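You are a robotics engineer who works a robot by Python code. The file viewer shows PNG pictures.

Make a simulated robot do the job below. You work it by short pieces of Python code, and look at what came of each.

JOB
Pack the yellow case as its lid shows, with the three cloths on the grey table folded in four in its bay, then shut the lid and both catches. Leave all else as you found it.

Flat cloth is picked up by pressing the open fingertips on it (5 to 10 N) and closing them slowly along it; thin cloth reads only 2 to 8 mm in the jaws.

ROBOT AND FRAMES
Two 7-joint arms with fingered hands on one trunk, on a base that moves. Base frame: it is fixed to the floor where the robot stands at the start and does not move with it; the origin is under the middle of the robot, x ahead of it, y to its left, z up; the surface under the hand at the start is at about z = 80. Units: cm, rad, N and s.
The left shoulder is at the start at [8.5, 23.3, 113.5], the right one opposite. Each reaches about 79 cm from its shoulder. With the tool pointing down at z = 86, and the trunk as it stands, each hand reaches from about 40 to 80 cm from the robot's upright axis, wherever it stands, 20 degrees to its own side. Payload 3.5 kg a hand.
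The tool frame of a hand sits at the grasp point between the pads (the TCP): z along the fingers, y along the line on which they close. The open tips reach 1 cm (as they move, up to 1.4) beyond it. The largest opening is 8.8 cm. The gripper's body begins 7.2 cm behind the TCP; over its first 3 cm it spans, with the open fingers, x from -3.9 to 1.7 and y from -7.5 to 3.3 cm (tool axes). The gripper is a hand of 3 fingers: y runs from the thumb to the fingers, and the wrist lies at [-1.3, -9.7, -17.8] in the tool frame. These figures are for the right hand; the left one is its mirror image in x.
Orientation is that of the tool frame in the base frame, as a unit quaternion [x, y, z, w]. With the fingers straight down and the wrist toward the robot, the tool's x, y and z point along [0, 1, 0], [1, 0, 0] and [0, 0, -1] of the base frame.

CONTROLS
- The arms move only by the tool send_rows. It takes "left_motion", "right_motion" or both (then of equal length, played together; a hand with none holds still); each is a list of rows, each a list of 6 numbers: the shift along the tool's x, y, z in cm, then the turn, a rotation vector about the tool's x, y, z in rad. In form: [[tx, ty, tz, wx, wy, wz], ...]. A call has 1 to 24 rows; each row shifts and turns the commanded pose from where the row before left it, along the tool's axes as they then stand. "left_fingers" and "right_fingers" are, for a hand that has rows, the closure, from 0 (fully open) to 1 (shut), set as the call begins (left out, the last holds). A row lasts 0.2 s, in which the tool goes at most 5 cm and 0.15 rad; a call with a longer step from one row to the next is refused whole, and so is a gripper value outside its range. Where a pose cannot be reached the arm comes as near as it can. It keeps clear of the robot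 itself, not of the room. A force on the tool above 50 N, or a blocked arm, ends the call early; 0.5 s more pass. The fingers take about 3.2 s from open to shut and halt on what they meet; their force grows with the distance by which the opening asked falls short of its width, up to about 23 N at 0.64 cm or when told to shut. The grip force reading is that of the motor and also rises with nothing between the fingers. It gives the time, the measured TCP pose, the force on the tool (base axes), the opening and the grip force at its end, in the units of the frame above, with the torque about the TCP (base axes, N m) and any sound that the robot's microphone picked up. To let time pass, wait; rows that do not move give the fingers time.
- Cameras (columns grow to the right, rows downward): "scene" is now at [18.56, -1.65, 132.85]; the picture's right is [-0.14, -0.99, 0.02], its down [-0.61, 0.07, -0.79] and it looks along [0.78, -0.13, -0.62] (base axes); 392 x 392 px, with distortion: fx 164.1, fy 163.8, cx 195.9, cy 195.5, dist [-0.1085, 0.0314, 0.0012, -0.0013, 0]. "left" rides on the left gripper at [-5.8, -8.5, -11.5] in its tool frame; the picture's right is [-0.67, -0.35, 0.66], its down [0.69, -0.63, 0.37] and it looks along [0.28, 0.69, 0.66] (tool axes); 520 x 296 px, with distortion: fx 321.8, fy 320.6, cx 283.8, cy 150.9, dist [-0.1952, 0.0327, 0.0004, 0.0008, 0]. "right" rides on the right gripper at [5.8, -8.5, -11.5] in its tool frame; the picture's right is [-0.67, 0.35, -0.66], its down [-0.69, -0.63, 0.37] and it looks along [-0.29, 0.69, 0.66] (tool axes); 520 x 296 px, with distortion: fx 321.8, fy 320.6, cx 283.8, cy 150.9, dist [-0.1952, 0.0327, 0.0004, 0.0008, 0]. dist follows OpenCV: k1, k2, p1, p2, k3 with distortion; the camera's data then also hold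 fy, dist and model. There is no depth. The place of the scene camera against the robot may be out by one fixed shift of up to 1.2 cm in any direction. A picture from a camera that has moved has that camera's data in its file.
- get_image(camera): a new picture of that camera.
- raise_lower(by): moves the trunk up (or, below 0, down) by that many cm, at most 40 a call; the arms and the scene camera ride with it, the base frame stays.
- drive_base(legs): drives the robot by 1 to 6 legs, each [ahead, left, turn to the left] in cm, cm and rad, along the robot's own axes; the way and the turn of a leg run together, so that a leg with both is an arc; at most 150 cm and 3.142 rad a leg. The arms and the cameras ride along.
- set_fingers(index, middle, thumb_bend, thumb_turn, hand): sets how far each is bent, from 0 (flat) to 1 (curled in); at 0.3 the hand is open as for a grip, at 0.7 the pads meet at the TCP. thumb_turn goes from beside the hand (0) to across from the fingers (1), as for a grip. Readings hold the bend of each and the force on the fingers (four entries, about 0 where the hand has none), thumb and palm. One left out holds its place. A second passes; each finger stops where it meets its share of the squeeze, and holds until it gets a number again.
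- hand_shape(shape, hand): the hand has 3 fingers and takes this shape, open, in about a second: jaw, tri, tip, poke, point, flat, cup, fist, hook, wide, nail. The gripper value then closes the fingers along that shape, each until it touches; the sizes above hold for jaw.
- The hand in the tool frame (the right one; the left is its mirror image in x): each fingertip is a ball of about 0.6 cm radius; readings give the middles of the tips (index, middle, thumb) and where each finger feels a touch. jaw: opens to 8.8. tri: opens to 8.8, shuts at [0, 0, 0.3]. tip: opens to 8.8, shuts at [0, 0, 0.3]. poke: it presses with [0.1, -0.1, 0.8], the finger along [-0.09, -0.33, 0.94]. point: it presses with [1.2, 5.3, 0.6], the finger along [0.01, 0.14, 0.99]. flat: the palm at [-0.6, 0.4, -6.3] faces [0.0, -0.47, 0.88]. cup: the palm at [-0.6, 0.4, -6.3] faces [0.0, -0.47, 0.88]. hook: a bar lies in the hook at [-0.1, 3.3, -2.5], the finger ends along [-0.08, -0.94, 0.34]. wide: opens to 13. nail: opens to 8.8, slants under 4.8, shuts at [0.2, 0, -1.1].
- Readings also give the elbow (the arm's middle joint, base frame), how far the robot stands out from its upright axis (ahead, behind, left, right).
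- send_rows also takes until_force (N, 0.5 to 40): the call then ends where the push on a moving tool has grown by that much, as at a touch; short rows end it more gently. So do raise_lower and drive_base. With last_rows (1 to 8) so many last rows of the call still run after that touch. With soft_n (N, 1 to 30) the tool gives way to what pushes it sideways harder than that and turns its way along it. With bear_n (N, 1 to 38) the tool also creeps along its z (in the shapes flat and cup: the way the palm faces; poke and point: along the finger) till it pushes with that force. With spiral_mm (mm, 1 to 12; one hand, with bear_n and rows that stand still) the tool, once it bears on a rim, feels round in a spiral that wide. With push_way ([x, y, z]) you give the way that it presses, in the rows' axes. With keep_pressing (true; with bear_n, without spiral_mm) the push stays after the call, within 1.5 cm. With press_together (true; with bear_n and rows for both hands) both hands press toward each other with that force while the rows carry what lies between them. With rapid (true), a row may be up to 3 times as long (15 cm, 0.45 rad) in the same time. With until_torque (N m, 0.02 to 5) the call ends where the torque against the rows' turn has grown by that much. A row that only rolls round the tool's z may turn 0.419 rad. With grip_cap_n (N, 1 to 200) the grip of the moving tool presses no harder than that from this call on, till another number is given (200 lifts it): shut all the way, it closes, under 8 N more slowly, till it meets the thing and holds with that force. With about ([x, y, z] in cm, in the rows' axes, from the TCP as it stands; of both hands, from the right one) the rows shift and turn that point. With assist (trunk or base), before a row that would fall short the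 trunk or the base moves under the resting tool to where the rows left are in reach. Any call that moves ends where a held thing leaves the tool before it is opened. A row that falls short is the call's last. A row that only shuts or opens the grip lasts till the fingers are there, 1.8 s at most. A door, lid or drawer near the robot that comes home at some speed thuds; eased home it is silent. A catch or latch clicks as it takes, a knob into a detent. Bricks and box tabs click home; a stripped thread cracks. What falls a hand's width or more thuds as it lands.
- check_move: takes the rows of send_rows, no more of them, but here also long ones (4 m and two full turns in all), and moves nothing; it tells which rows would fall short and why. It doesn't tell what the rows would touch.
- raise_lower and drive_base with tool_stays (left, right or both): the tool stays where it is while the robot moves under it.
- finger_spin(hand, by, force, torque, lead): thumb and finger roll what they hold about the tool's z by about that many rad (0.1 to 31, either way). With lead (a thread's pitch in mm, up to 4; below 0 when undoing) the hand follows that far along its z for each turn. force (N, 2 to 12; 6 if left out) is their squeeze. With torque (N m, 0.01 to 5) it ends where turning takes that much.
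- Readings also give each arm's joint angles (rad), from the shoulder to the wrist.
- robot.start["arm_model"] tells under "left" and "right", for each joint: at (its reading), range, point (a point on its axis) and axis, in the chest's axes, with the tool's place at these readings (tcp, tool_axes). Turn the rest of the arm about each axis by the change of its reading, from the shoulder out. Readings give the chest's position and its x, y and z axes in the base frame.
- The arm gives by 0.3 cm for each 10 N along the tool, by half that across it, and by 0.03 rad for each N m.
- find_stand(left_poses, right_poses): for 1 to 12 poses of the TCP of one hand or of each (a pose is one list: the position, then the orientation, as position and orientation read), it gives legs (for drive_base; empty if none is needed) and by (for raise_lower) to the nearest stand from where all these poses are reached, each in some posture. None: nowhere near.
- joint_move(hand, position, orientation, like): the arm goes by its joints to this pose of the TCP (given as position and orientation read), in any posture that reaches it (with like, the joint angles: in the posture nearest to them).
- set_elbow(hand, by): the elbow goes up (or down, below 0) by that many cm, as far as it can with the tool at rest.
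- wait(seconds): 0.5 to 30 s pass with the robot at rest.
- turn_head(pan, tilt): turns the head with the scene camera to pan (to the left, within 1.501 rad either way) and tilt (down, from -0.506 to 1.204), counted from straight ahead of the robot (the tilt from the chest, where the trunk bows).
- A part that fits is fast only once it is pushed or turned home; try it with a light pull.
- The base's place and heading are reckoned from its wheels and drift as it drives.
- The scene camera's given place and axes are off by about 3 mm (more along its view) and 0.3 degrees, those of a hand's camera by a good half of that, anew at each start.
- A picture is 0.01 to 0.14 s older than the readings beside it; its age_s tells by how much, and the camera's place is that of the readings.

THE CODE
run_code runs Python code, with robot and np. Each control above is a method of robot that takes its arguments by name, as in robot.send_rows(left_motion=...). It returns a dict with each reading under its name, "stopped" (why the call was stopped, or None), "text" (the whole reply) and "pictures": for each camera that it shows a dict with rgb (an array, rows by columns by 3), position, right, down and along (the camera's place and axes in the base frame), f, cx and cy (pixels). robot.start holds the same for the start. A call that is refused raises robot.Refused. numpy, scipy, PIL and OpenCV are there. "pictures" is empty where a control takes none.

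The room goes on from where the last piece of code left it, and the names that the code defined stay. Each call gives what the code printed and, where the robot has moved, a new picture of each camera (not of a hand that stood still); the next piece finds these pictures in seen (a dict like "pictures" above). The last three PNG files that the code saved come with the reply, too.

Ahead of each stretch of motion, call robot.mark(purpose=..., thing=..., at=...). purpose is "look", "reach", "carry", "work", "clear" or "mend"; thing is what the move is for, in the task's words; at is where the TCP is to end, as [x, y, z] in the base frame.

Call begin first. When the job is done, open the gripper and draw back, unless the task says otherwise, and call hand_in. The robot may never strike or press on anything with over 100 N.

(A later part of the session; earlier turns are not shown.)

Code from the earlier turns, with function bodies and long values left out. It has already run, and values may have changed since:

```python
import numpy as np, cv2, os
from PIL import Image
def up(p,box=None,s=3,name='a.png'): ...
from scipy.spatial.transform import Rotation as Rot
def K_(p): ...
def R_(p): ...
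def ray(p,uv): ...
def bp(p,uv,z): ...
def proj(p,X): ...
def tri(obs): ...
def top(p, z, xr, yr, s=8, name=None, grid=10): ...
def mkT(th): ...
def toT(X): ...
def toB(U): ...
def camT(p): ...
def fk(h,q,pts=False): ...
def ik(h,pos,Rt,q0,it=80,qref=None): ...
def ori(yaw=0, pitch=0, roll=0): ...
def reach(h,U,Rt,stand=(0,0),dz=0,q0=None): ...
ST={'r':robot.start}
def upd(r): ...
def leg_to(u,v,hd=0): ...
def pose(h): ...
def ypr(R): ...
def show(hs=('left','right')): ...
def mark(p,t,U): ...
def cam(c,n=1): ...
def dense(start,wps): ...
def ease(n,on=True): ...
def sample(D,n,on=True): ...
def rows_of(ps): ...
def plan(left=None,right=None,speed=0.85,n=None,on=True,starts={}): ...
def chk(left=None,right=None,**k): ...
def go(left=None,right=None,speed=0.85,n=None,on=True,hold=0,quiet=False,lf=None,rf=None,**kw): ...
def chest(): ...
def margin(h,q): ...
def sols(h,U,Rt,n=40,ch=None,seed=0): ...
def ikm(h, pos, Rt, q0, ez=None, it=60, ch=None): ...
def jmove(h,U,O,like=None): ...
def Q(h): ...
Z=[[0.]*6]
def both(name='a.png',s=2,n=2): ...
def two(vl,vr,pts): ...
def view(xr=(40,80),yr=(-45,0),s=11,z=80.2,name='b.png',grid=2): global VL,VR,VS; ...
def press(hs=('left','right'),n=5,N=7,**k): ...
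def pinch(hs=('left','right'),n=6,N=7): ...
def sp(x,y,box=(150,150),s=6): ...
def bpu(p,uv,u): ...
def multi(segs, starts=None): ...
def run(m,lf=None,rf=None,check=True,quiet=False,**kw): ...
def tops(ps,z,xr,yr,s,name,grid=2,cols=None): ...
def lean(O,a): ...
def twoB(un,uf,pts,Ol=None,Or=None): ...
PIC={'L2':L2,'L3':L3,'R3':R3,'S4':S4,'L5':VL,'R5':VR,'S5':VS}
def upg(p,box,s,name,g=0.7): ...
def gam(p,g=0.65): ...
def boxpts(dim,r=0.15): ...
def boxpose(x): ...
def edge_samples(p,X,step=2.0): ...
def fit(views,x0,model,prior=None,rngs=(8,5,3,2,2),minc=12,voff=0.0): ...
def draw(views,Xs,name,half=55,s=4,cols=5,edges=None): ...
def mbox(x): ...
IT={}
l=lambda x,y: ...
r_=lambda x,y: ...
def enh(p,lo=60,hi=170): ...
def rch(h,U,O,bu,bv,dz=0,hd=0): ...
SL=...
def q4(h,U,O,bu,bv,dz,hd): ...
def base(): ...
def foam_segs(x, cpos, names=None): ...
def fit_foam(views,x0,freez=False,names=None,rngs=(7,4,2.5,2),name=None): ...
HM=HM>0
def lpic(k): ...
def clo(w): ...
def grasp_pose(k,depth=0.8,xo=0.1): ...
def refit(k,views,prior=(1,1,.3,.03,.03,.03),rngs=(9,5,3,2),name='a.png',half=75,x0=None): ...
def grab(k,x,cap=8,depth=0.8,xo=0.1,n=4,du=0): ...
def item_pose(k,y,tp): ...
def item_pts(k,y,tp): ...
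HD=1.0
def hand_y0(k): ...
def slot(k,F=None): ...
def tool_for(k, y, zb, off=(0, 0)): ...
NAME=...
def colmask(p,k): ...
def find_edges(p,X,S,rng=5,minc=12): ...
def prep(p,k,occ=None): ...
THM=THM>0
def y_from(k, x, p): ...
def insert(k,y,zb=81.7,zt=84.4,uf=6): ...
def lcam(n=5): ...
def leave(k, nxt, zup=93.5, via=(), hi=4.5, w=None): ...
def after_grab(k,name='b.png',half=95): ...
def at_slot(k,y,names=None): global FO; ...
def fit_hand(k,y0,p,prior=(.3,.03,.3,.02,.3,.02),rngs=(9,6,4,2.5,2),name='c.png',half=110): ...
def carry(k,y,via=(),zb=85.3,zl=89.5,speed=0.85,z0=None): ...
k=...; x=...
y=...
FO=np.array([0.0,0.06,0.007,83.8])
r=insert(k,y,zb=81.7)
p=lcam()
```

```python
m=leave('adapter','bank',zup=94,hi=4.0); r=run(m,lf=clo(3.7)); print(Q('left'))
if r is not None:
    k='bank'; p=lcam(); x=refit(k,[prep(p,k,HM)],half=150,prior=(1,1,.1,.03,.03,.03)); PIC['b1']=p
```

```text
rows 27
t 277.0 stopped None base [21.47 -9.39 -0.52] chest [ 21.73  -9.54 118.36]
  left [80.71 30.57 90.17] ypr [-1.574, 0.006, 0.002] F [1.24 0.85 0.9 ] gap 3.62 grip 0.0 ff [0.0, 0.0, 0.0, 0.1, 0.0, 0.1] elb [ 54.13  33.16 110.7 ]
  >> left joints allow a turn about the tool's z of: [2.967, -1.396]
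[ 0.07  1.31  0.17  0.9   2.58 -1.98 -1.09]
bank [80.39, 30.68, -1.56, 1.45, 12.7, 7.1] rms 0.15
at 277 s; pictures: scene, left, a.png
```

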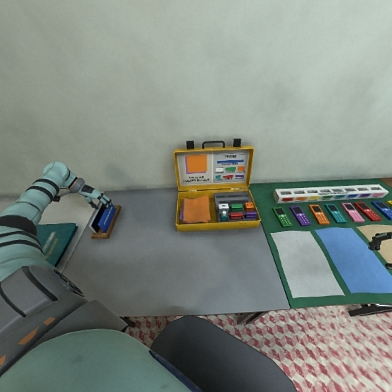

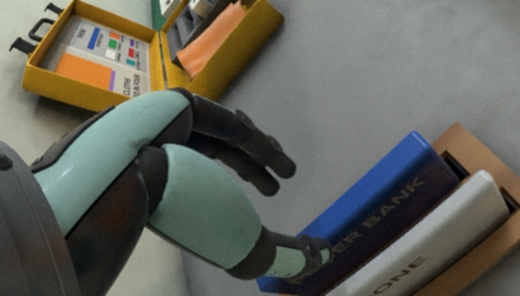

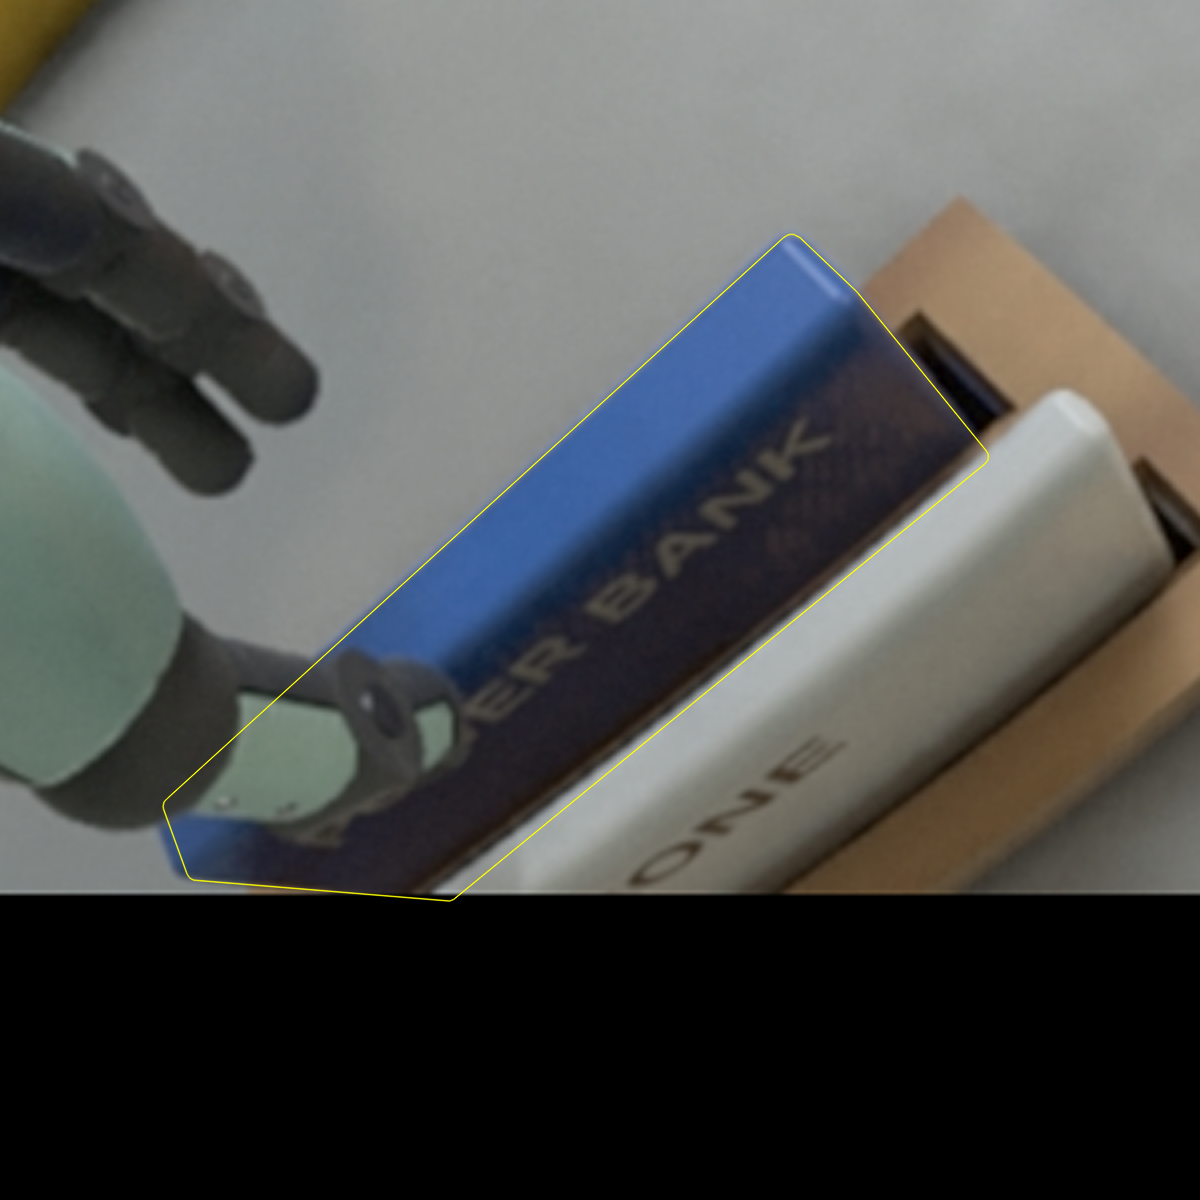

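```python
import inspect
print(IT,SL,FO,NAME)
show(['left','right'])
```

```text
{'earbuds': array([84.01,  4.47, -0.2 ,  1.9 ,  4.95,  5.45]), 'cable': array([90.9 ,  8.28,  0.69,  1.42,  5.08,  5.29]), 'adapter': array([90.26, 15.41,  0.14,  3.  ,  3.32,  5.55]), 'charger': array([82.57, 22.25, -0.83,  2.79,  4.12,  5.76]), 'cleaner': array([74.58,  6.89, -0.21,  2.27,  2.29,  5.35]), 'sim': array([93.72, 28.7 , -0.41,  0.96,  4.32,  5.62]), 'bank': array([80.65, 30.53, -1.57,  1.45, 12.7 ,  7.1 ]), 'phone': array([80.8 , 34.4 , -1.57,  0.8 , 14.4 ,  7.35])} {'cleaner': (77.6, -21.36, 3.28, 3.32), 'cable': (77.64, -26.56, 2.52, 6.16), 'sim': (77.67, -32.68, 2.06, 5.3), 'charger': (82.21, -21.8, 3.7, 5.08), 'earbuds': (82.24, -27.65, 3.04, 5.9), 'adapter': (82.28, -33.05, 4.08, 4.3), 'bank': (86.65, -27.2, 2.46, 13.9), 'phone': (90.64, -27.2, 1.8, 15.7)} [ 0.    0.06  0.01 83.8 ] {'cleaner': 'cleaner', 'cable': 'cable', 'sim': 'SIM cards', 'charger': 'charger', 'earbuds': 'earbuds', 'adapter': 'adapter', 'bank': 'power bank', 'phone': 'phone'}
t 277.0 stopped None base [21.47 -9.39 -0.52] chest [ 21.73  -9.54 118.36]
  left [80.71 30.57 90.17] ypr [-1.574, 0.006, 0.002] F [1.24 0.85 0.9 ] gap 3.62 grip 0.0 ff [0.0, 0.0, 0.0, 0.1, 0.0, 0.1] elb [ 54.13  33.16 110.7 ]
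  right [ 51.2  -59.26  97.92] ypr [-0.069, 0.001, 0.002] F [0.47 0.2  0.7 ] gap 3.59 grip 0.0 ff [0.0, 0.0, 0.1, 0.1, 0.0, 0.1] elb [ 14.94 -59.57 104.1 ]
  >> left joints allow a turn about the tool's z of: [2.967, -1.396]
at 277 s; pictures: none, as the robot has not moved
```

```python
p=lcam()
up(p,(0,0,520,296),3,'a.png')
s=cam('scene',4)
up(s,(0,0,392,392),3,'b.png')
print(ST['r']['left_fingertips'])
```

```text
[[-0.42, 2.45, 0.35], [0.91, 2.39, 0.28], [0.0, -2.47, 0.27]]
at 277 s; pictures: a.png, b.png
```

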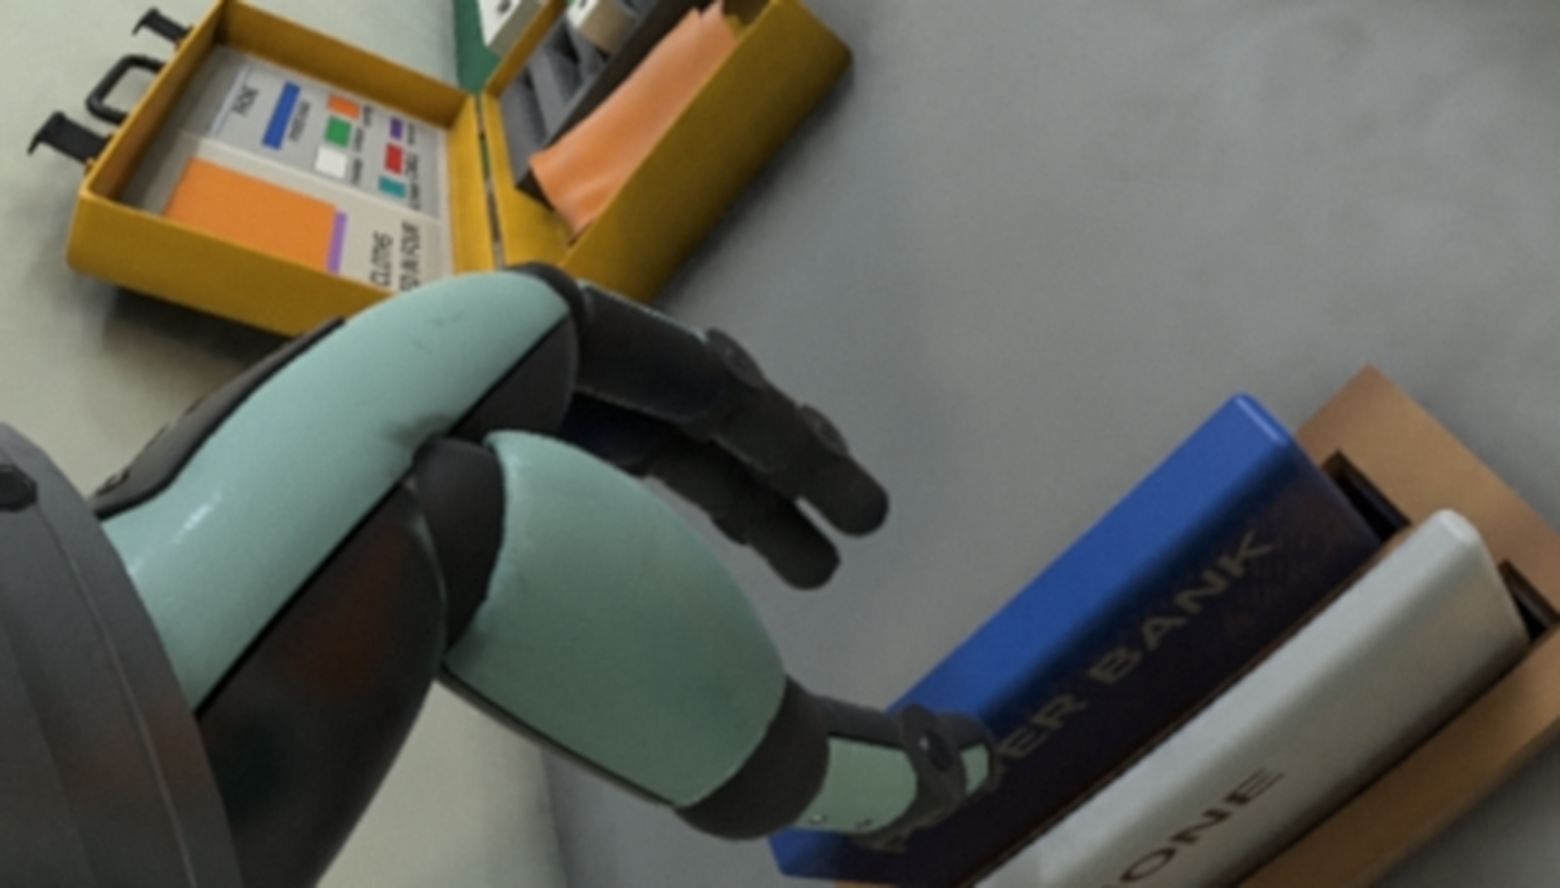

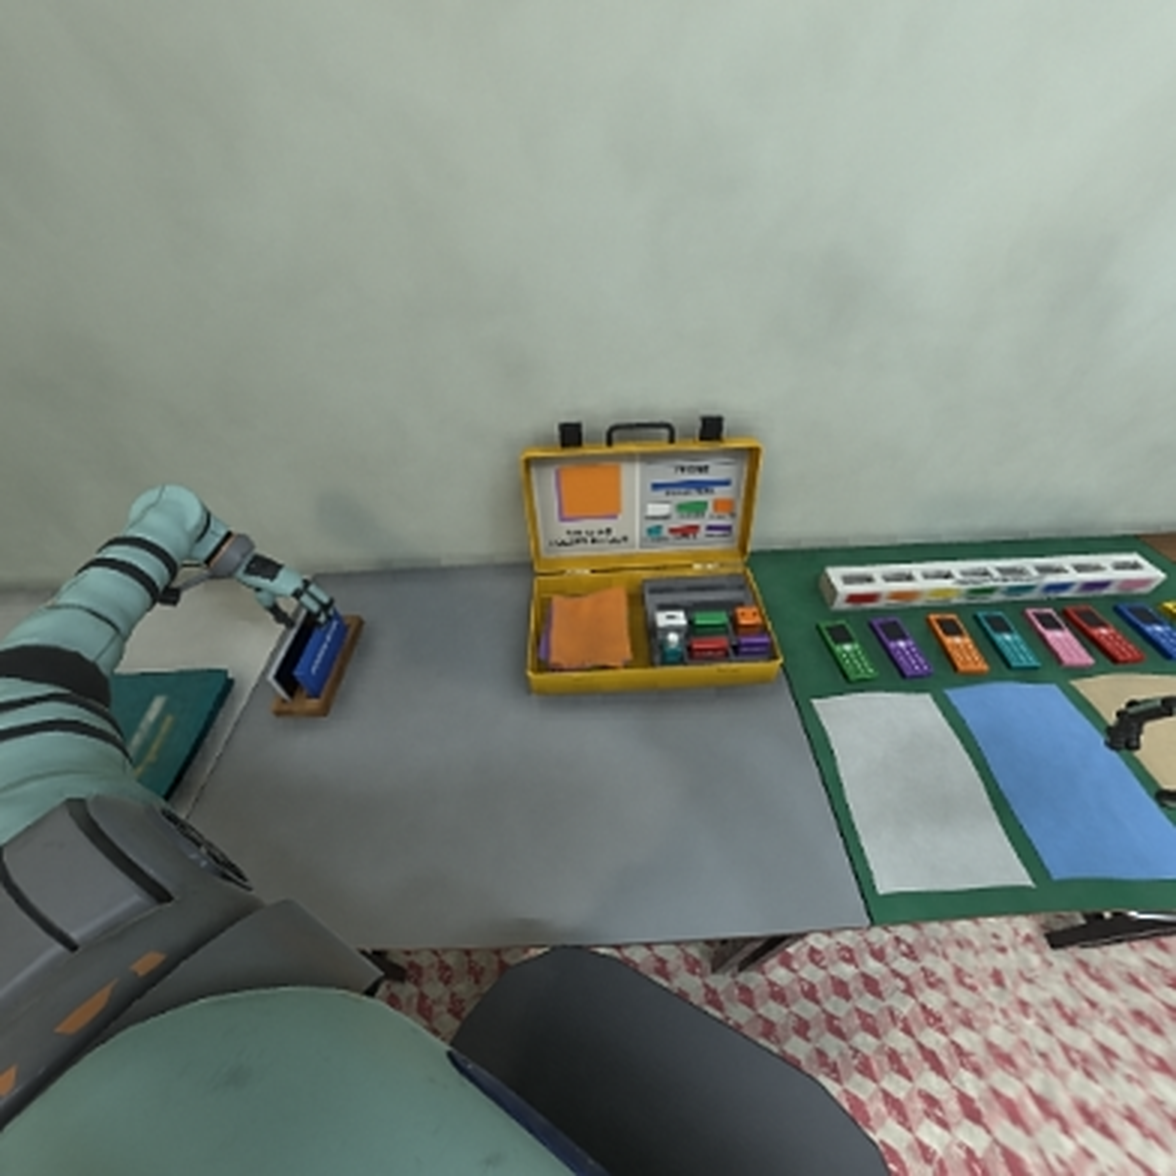

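```python
k='bank'; x=np.array([80.48,30.68,-1.565,1.45,12.85,7.1]); IT[k]=x
U,O=grasp_pose(k,1.0,0.1); U=U+[0,-0.08,0]; print(U)
mark('reach',NAME[k],U)
r=go(left=[(U+[0,0,2.2],O),(U,O)],n=5,lf=clo(2.6))
if not r['stopped']:
    r=upd(robot.send_rows(left_motion=Z*4,left_fingers=1,grip_cap_n=15)); show(['left']); print(r['left_fingertips'])
    y=after_grab(k,half=140)
```

```text
[80.38 30.6  86.15]
rows 5
t 278.4 stopped None base [21.47 -9.39 -0.52] chest [ 21.73  -9.54 118.36]
  left [80.43 30.54 86.15] ypr [-1.567, -0.004, 0.001] F [1.1  0.87 0.5 ] gap 2.43 grip 0.1 ff [0.0, 0.0, 0.0, 0.1, 0.1, 0.0] elb [ 54.2   32.35 108.6 ]
  >> left joints allow a turn about the tool's z of: [2.793, -1.222]
t 280.2 stopped None base [21.48 -9.4  -0.52] chest [ 21.74  -9.54 118.36]
  left [80.43 30.54 86.16] ypr [-1.566, -0.002, -0.001] F [ 0.81 -0.3   1.1 ] gap 0.95 grip 15.4 ff [11.3, 3.7, 0.0, 0.0, 14.8, 0.1] elb [ 54.06  32.38 108.6 ]
  >> left joints allow a turn about the tool's z of: [2.793, -1.222]
[[-0.66, 1.04, 0.38], [0.95, 1.1, 0.33], [-0.03, -1.31, 0.18]]
bank [80.48, 30.61, -1.6, 1.45, 12.86, 7.11] rms 0.32
y [0.022, -0.096, -0.002, -0.002, 0.002, 0.035] tips mid -0.12
at 280 s; pictures: scene, left, b.png
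```

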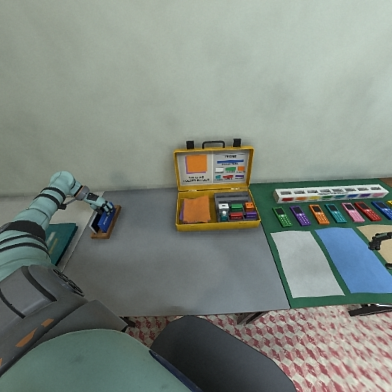

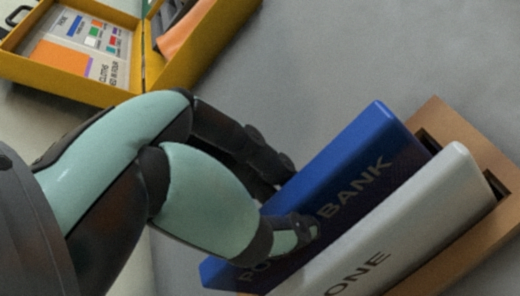

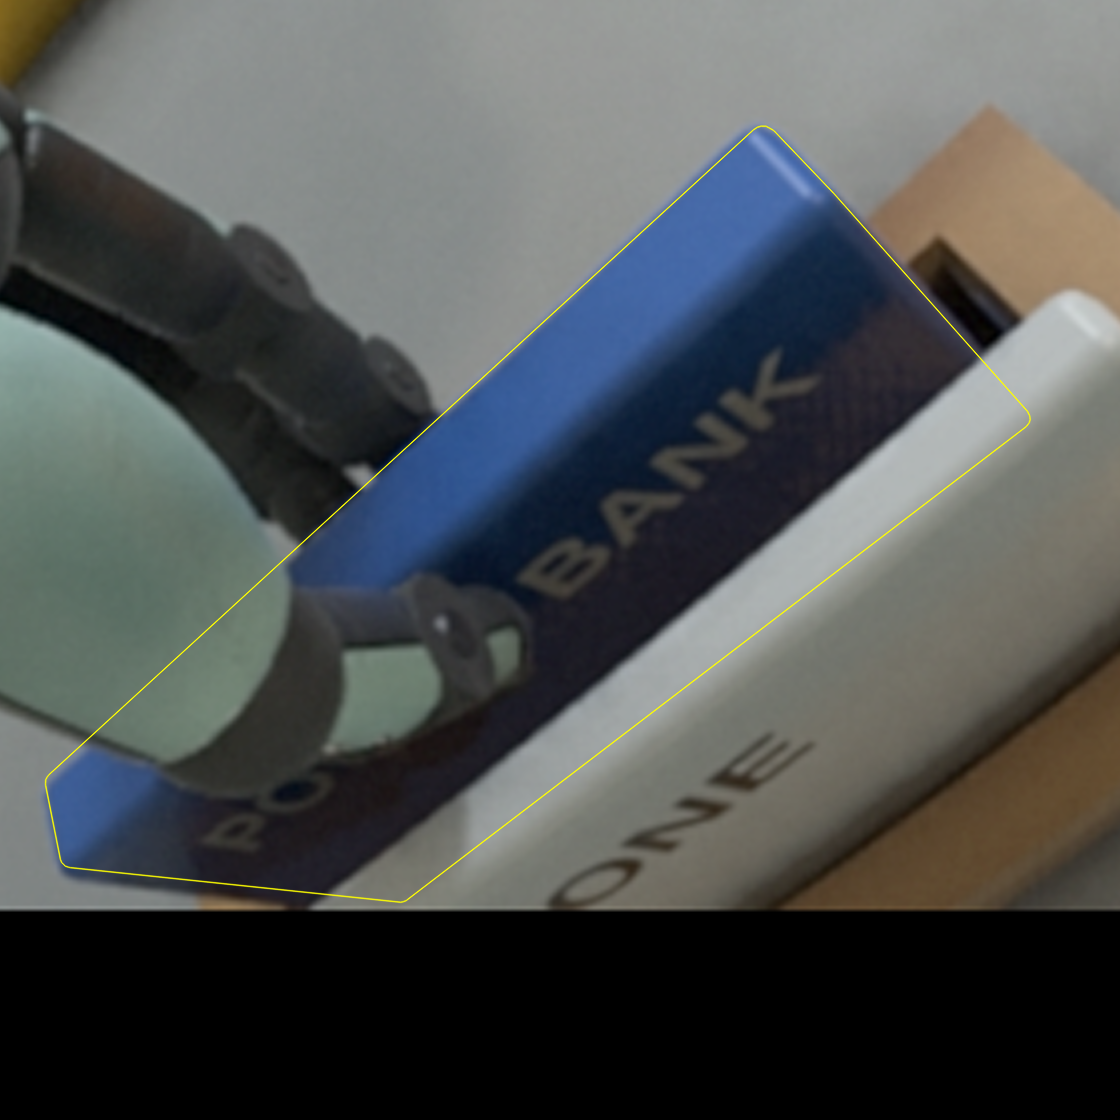

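```python
r=carry(k,y,zb=85.3,zl=89.7,speed=0.8)
if r is not None and not r['stopped']:
    print(r['left_fingertips'])
    p=at_slot(k,y,names=['bank','phone']); PIC['bk1']=p
    up(p,(0,0,520,296),3,'b.png')
```

```text
rows 27
t 287.6 stopped None base [21.56 -9.66 -0.52] chest [ 21.82  -9.8  118.36]
  left [ 86.76 -27.13  91.32] ypr [0.044, -0.0, 0.0] F [ 0.2   1.47 -0.7 ] gap 0.92 grip 15.2 ff [11.5, 4.0, 0.1, 0.0, 15.6, 0.0] elb [ 65.4   0.4 108.1]
  >> left joints allow a turn about the tool's z of: [1.745, -0.698]
[[-0.5, 1.04, 0.36], [0.86, 1.14, 0.32], [0.02, -1.36, 0.29]]
foam [-0.003, 0.085, 0.01, 83.8] n [43] rms 0.23
at 288 s; pictures: scene, left, a.png, c.png, b.png
```

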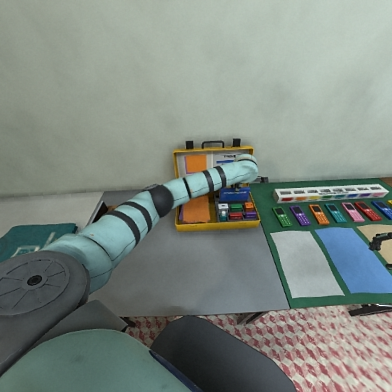

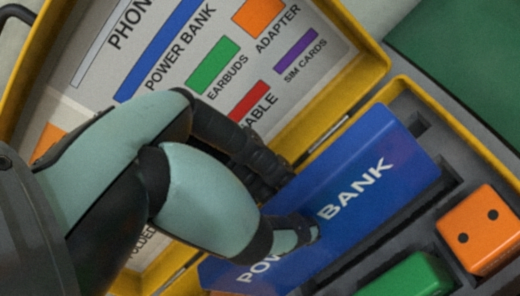

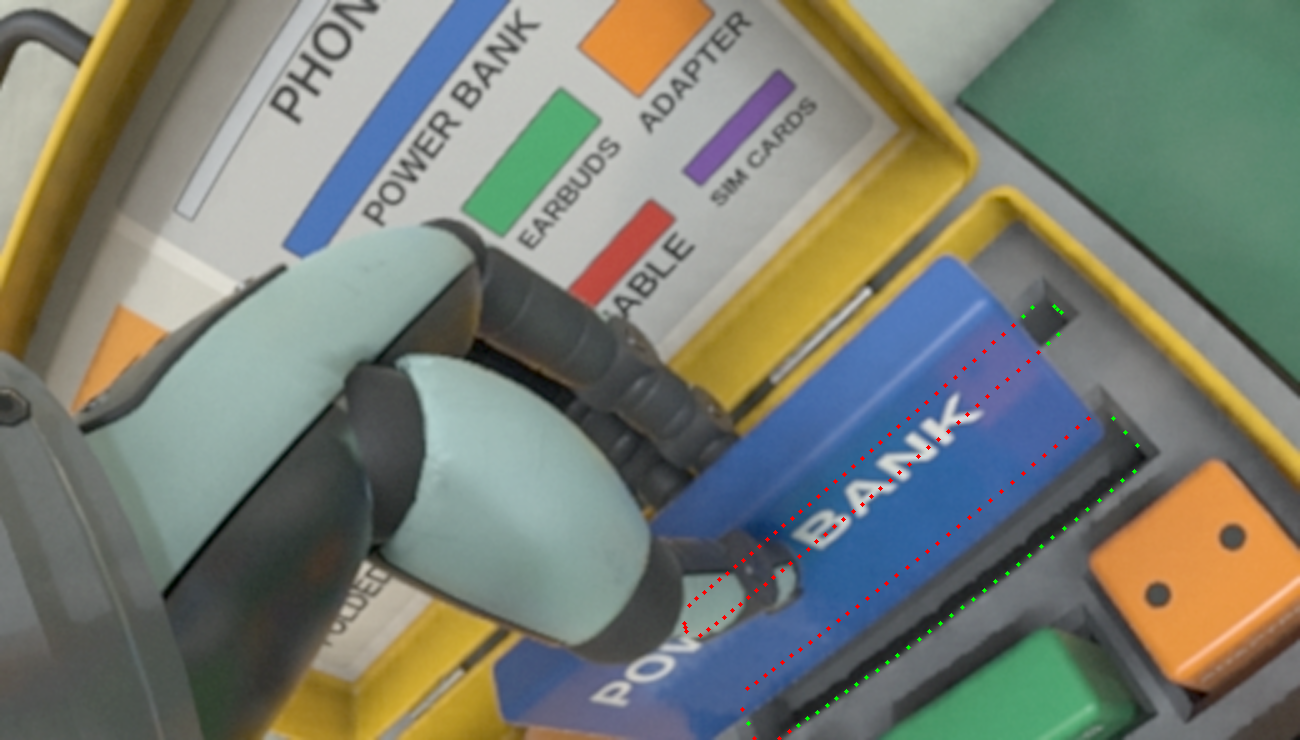

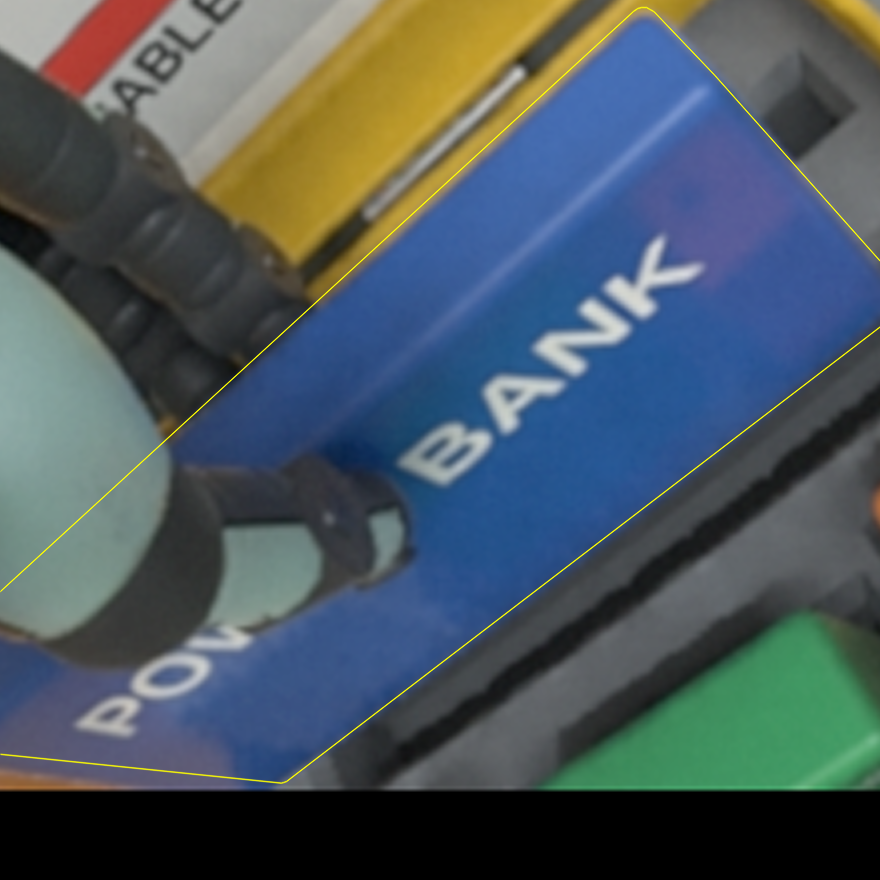

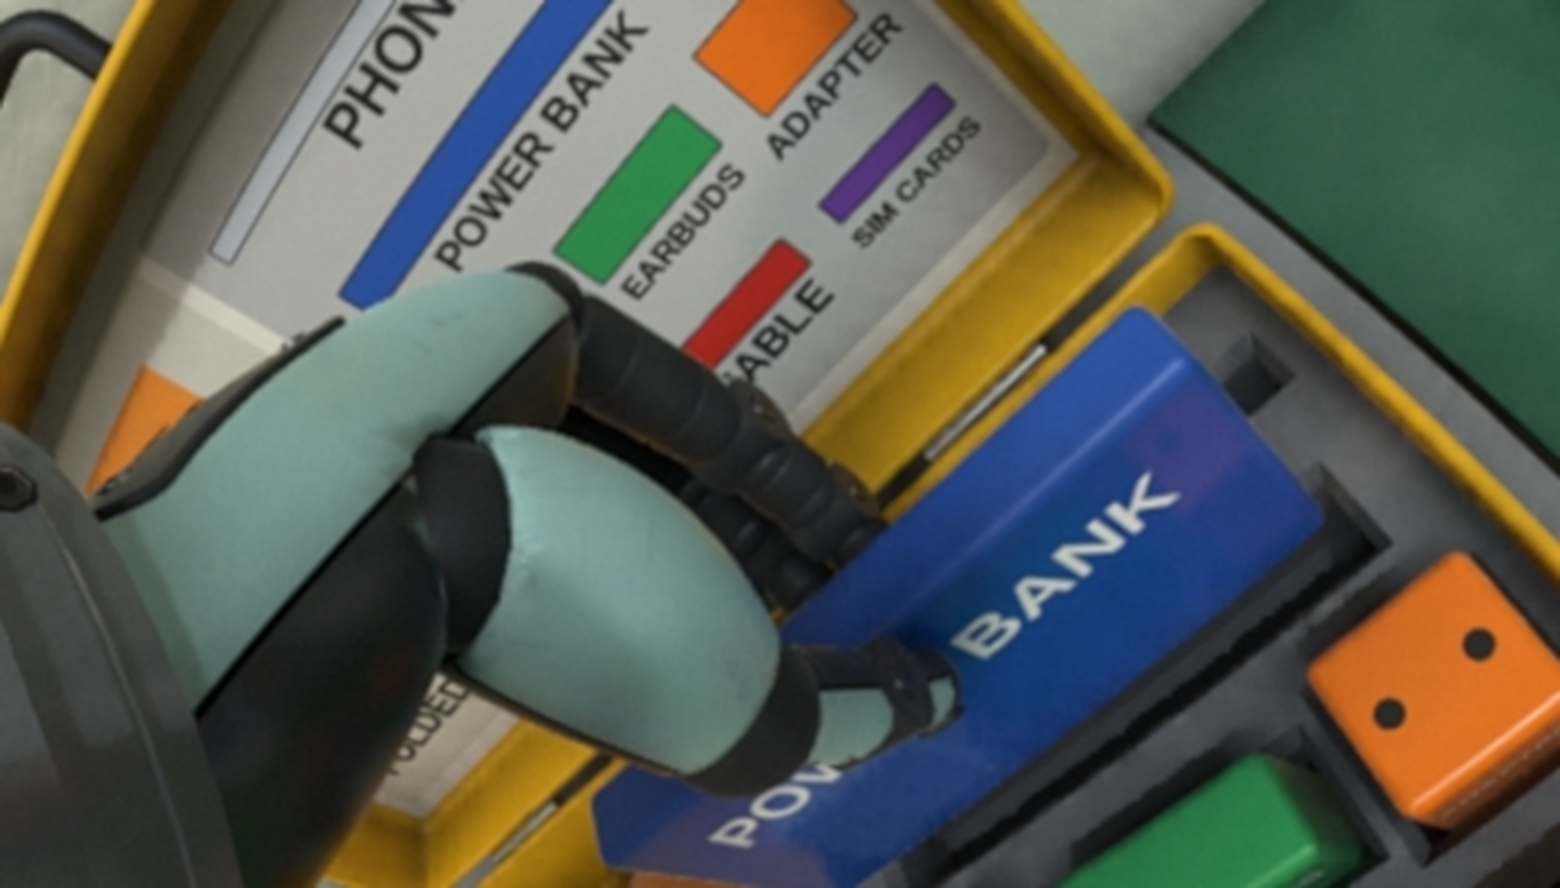

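```python
tp=pose('left'); q=prep(p,k,THM)
def f2(z):
    old=IT[k].copy(); IT[k]=old.copy(); IT[k][3:6]=z[6:9]
    X=item_pts(k,z[:6],tp); IT[k]=old; return X
for pr in [(.3,.1,.1,.01,.05,.1,.03,.1,.5),(.3,.1,.1,.1,.05,.1,.03,.1,.02),(.3,.1,.1,.1,.05,.1,.1,.1,.5)]:
    z,Xs,e=fit([q],np.r_[y,IT[k][3:6]],f2,prior=list(pr),rngs=(6,4,3,2)); print(np.round(z,3).tolist(),e)
draw([q],Xs,'c.png',half=140,s=4,cols=1)
s=cam('scene',6); up(s,(200,170,270,230),16,'a.png')
X=f2(z); print(X.min(0),X.max(0))
import PIL.ImageDraw as D
im=Image.open('a.png'); d=D.Draw(im)
for uv in proj(s,X): 
    a=((uv[0]+.5-200)*16,(uv[1]+.5-170)*16); d.ellipse([a[0]-2,a[1]-2,a[0]+2,a[1]+2],fill='yellow')
im.save('a.png')
```

```text
[0.052, -0.161, 0.001, -0.002, 0.025, 0.02, 1.448, 12.901, 7.106] 0.20079895383378543
[0.053, -0.162, 0.001, -0.003, 0.025, 0.021, 1.448, 12.901, 7.111] 0.20150114237104724
[0.052, -0.157, -0.002, -0.002, 0.025, 0.02, 1.434, 12.899, 7.132] 0.19813656417493064
[ 85.73 -33.56  85.03] [ 87.48 -20.47  92.48]
at 288 s; pictures: c.png, a.png
```

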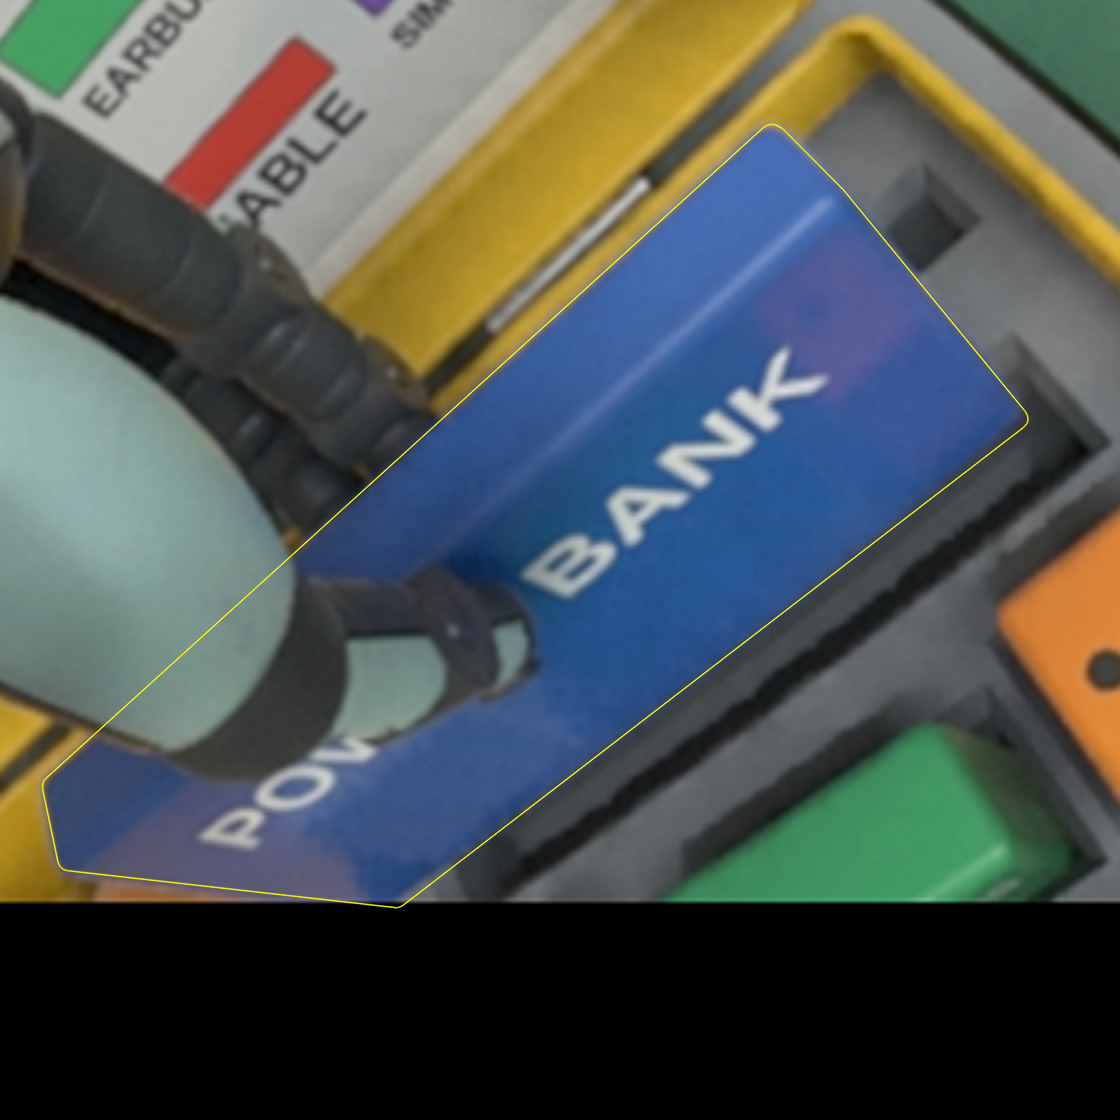

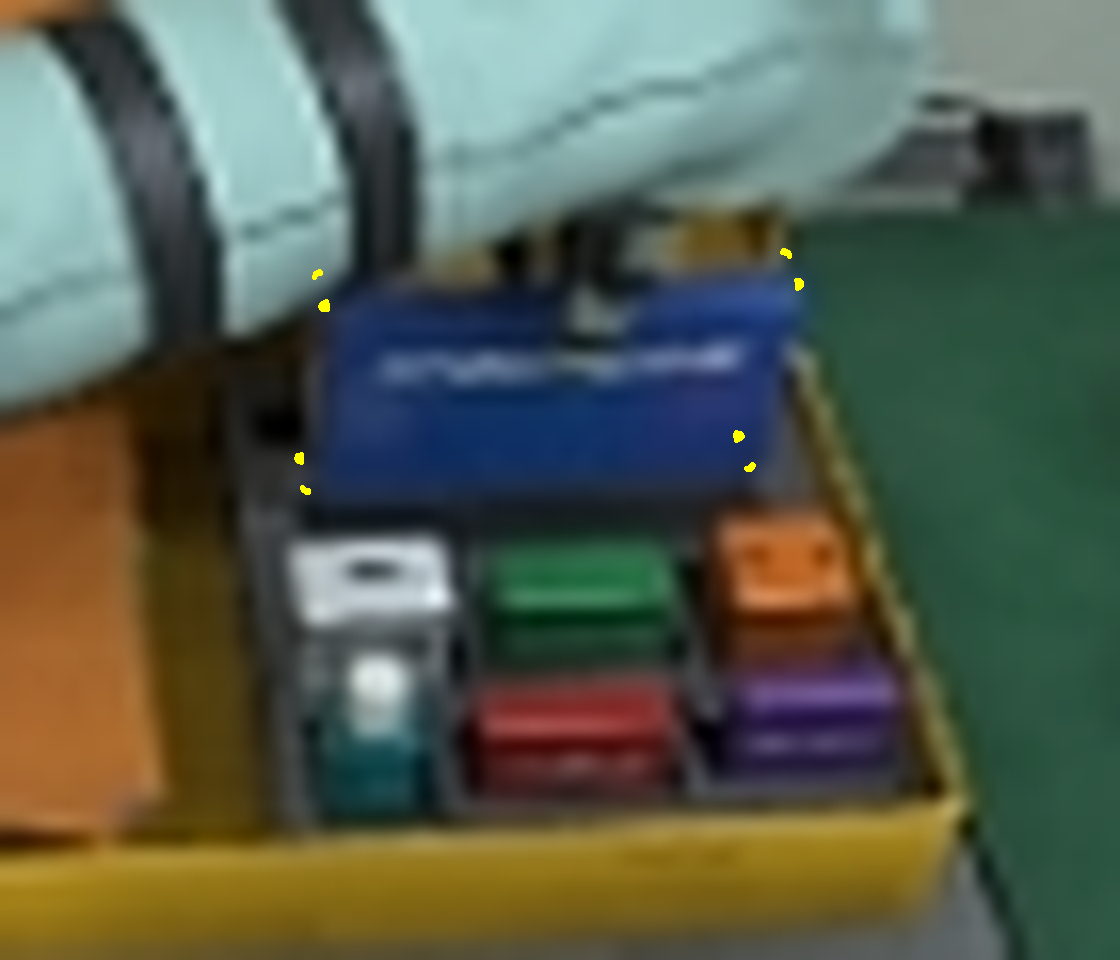

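```python
y=z[:6].copy(); IT[k][3:6]=[1.45,12.9,7.11]
r=insert(k,y,zb=81.3)
p=lcam(); up(p,(0,0,520,296),3,'b.png'); draw([p],[item_pts(k,y,pose('left'))],'c.png',half=140,s=4,cols=1)
```

```text
rows 9
t 289.8 stopped stopped in row 8 (left hand): the force on the tool changed by as much as was asked; the commanded pose now lies on the row's line, as far along as the tool got base [21.54 -9.65 -0.52] chest [ 21.8   -9.8  118.36]
  left [ 86.82 -27.15  89.03] ypr [0.029, -0.004, -0.025] F [ 0.83  0.56 -1.6 ] gap 0.89 grip 15.2 ff [11.2, 4.2, 0.1, 0.0, 15.0, 0.0] elb [ 65.12   0.81 107.1 ]
  >> left joints allow a turn about the tool's z of: [1.745, -0.698]
  >> stopped in row 8 (left hand): the force on the tool changed by as much as was asked; the commanded pose now lies on the row's line, as far along as the tool got
target [ 86.8  -27.14  87.41] item bottom z 82.92
at 290 s; pictures: scene, left, b.png, c.png
```

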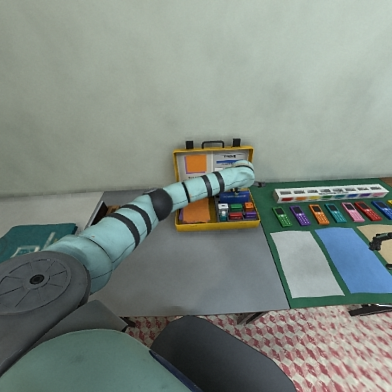

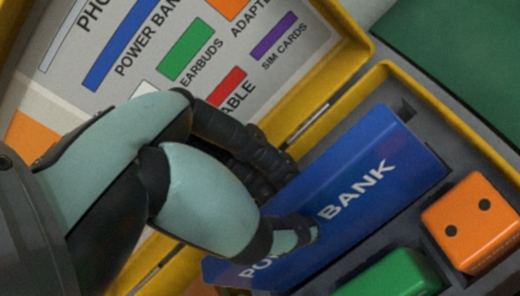

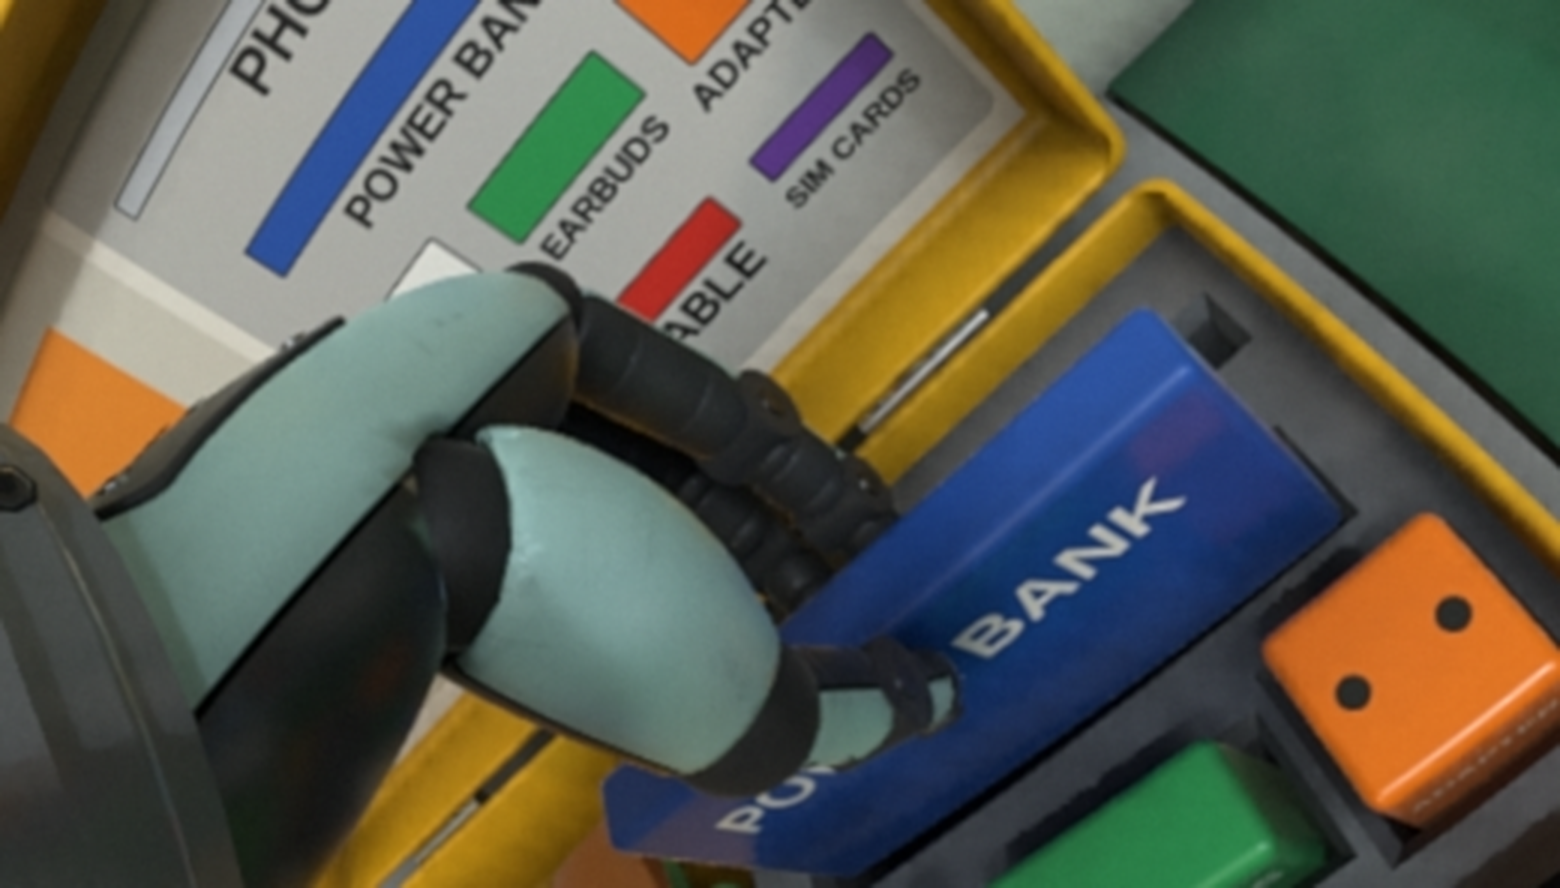

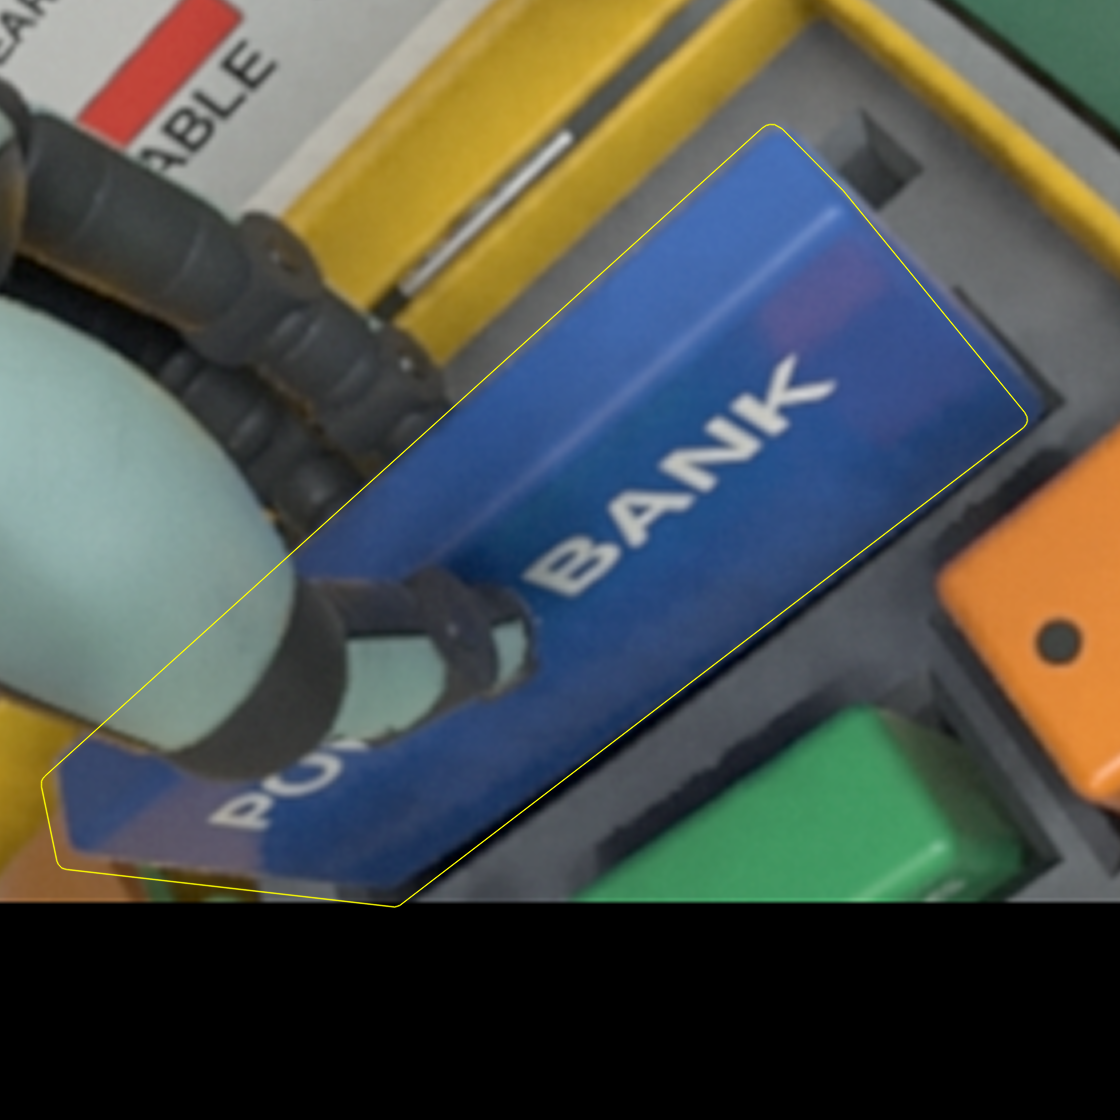

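```python
PIC['bk2']=p
y2=fit_hand(k,y,p,prior=(.3,.05,.1,.05,.1,.1),rngs=(8,6,4,3,2),half=140)
X=item_pts(k,y2,pose('left')); 
g,Ri=item_pose(k,y2,pose('left')); d_=IT[k][3:6]; c=g+Ri@np.array([0,0,HD-d_[2]/2])
for sx in(-1,1):
    for sy in(-1,1):
        for sz in(-1,1): print(sx,sy,sz,np.round(c+Ri@(np.array([sx,sy,sz])*d_/2),2))
print(Rot.from_matrix(Ri).as_rotvec(), slot(k))
FO2=fit_foam([p],FO,name='a.png',names=['bank','phone','adapter','earbuds'],rngs=(5,3,2))
print(ST['r']['text'])
```

```text
bank in hand [0.039, -0.166, 0.027, 0.009, -0.016, 0.069] rms 0.28
-1 -1 -1 [ 85.59 -33.78  83.17]
-1 -1 1 [ 85.68 -33.49  90.28]
-1 1 -1 [ 86.1  -20.9   82.64]
-1 1 1 [ 86.19 -20.61  89.74]
1 -1 -1 [ 87.04 -33.84  83.16]
1 -1 1 [ 87.13 -33.55  90.26]
1 1 -1 [ 87.55 -20.96  82.62]
1 1 1 [ 87.64 -20.67  89.73]
[-0.04  0.01 -0.04] (array([ 86.65, -27.09]), np.float64(0.01013179578370214))
foam [0.018, -0.079, 0.021, 83.8] n [12] rms 0.43
time: 289.8
left_position: [56.32, -71.43, 89.03]
left_orientation: [0.877, 0.479, -0.012, 0.004]
left_ft_force: [1.0, 0.0, -1.6]
left_wrist_torque: [-0.1, 0.14, -0.21]
left_finger_gap: 0.89
left_finger_force: 15.2
left_shape: jaw
left_bend: [0.66, 0.65, 0.64, 1.0]
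left_finger forces: [11.2, 4.2, 0.1, 0.0, 15.0, 0.0]
left_fingertips: [[-0.71, 1.0, 0.33], [0.92, 1.19, 0.28], [0.02, -1.36, 0.29]]
left_touch: [[-0.76, 0.58, 0.38], [1.03, 0.86, 0.26], [0.03, -0.94, 0.33]]
left_joint angles: [1.143, 0.497, -0.859, 1.14, 0.967, -1.691, 1.824]
left_elbow: [54.2, -36.1, 107.1]
right_position: [8.64, -77.9, 97.88]
right_orientation: [0.9, 0.436, 0.002, 0.0]
right_ft_force: [1.1, -1.6, -0.7]
right_wrist_torque: [0.19, -0.01, 0.07]
right_finger_gap: 3.59
right_finger_force: 0.0
right_shape: jaw
right_bend: [0.54, 0.54, 0.53, 1.0]
right_finger forces: [0.1, 0.1, 0.0, 0.0, 0.0, 0.1]
right_fingertips: [[0.42, 2.37, 0.36], [-0.87, 2.39, 0.32], [0.0, -2.38, 0.26]]
right_joint angles: [0.562, 0.96, -0.159, 1.93, 1.56, -1.67, 0.651]
right_elbow: [-21.4, -57.5, 104.1]
left joints allow a turn about the tool's z of: [1.745, -0.698]
trunk travel left (down, up): [-26.0, 19.5]
robot x, y, heading: [12.38, -19.92, -1.119]
stands out: [69.0, 24.0, 38.0, 55.0]
chest position: [12.46, -20.4, 118.36]
chest axes: [[0.4369, -0.8933, -0.1052], [0.8984, 0.4393, 0.0007], [0.0456, -0.0948, 0.9944]]
head pan, tilt: [0.497, 0.682]
stopped in row 8 (left hand): the force on the tool changed by as much as was asked; the commanded pose now lies on the row's line, as far along as the tool got
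at 290 s; pictures: c.png, a.png
```

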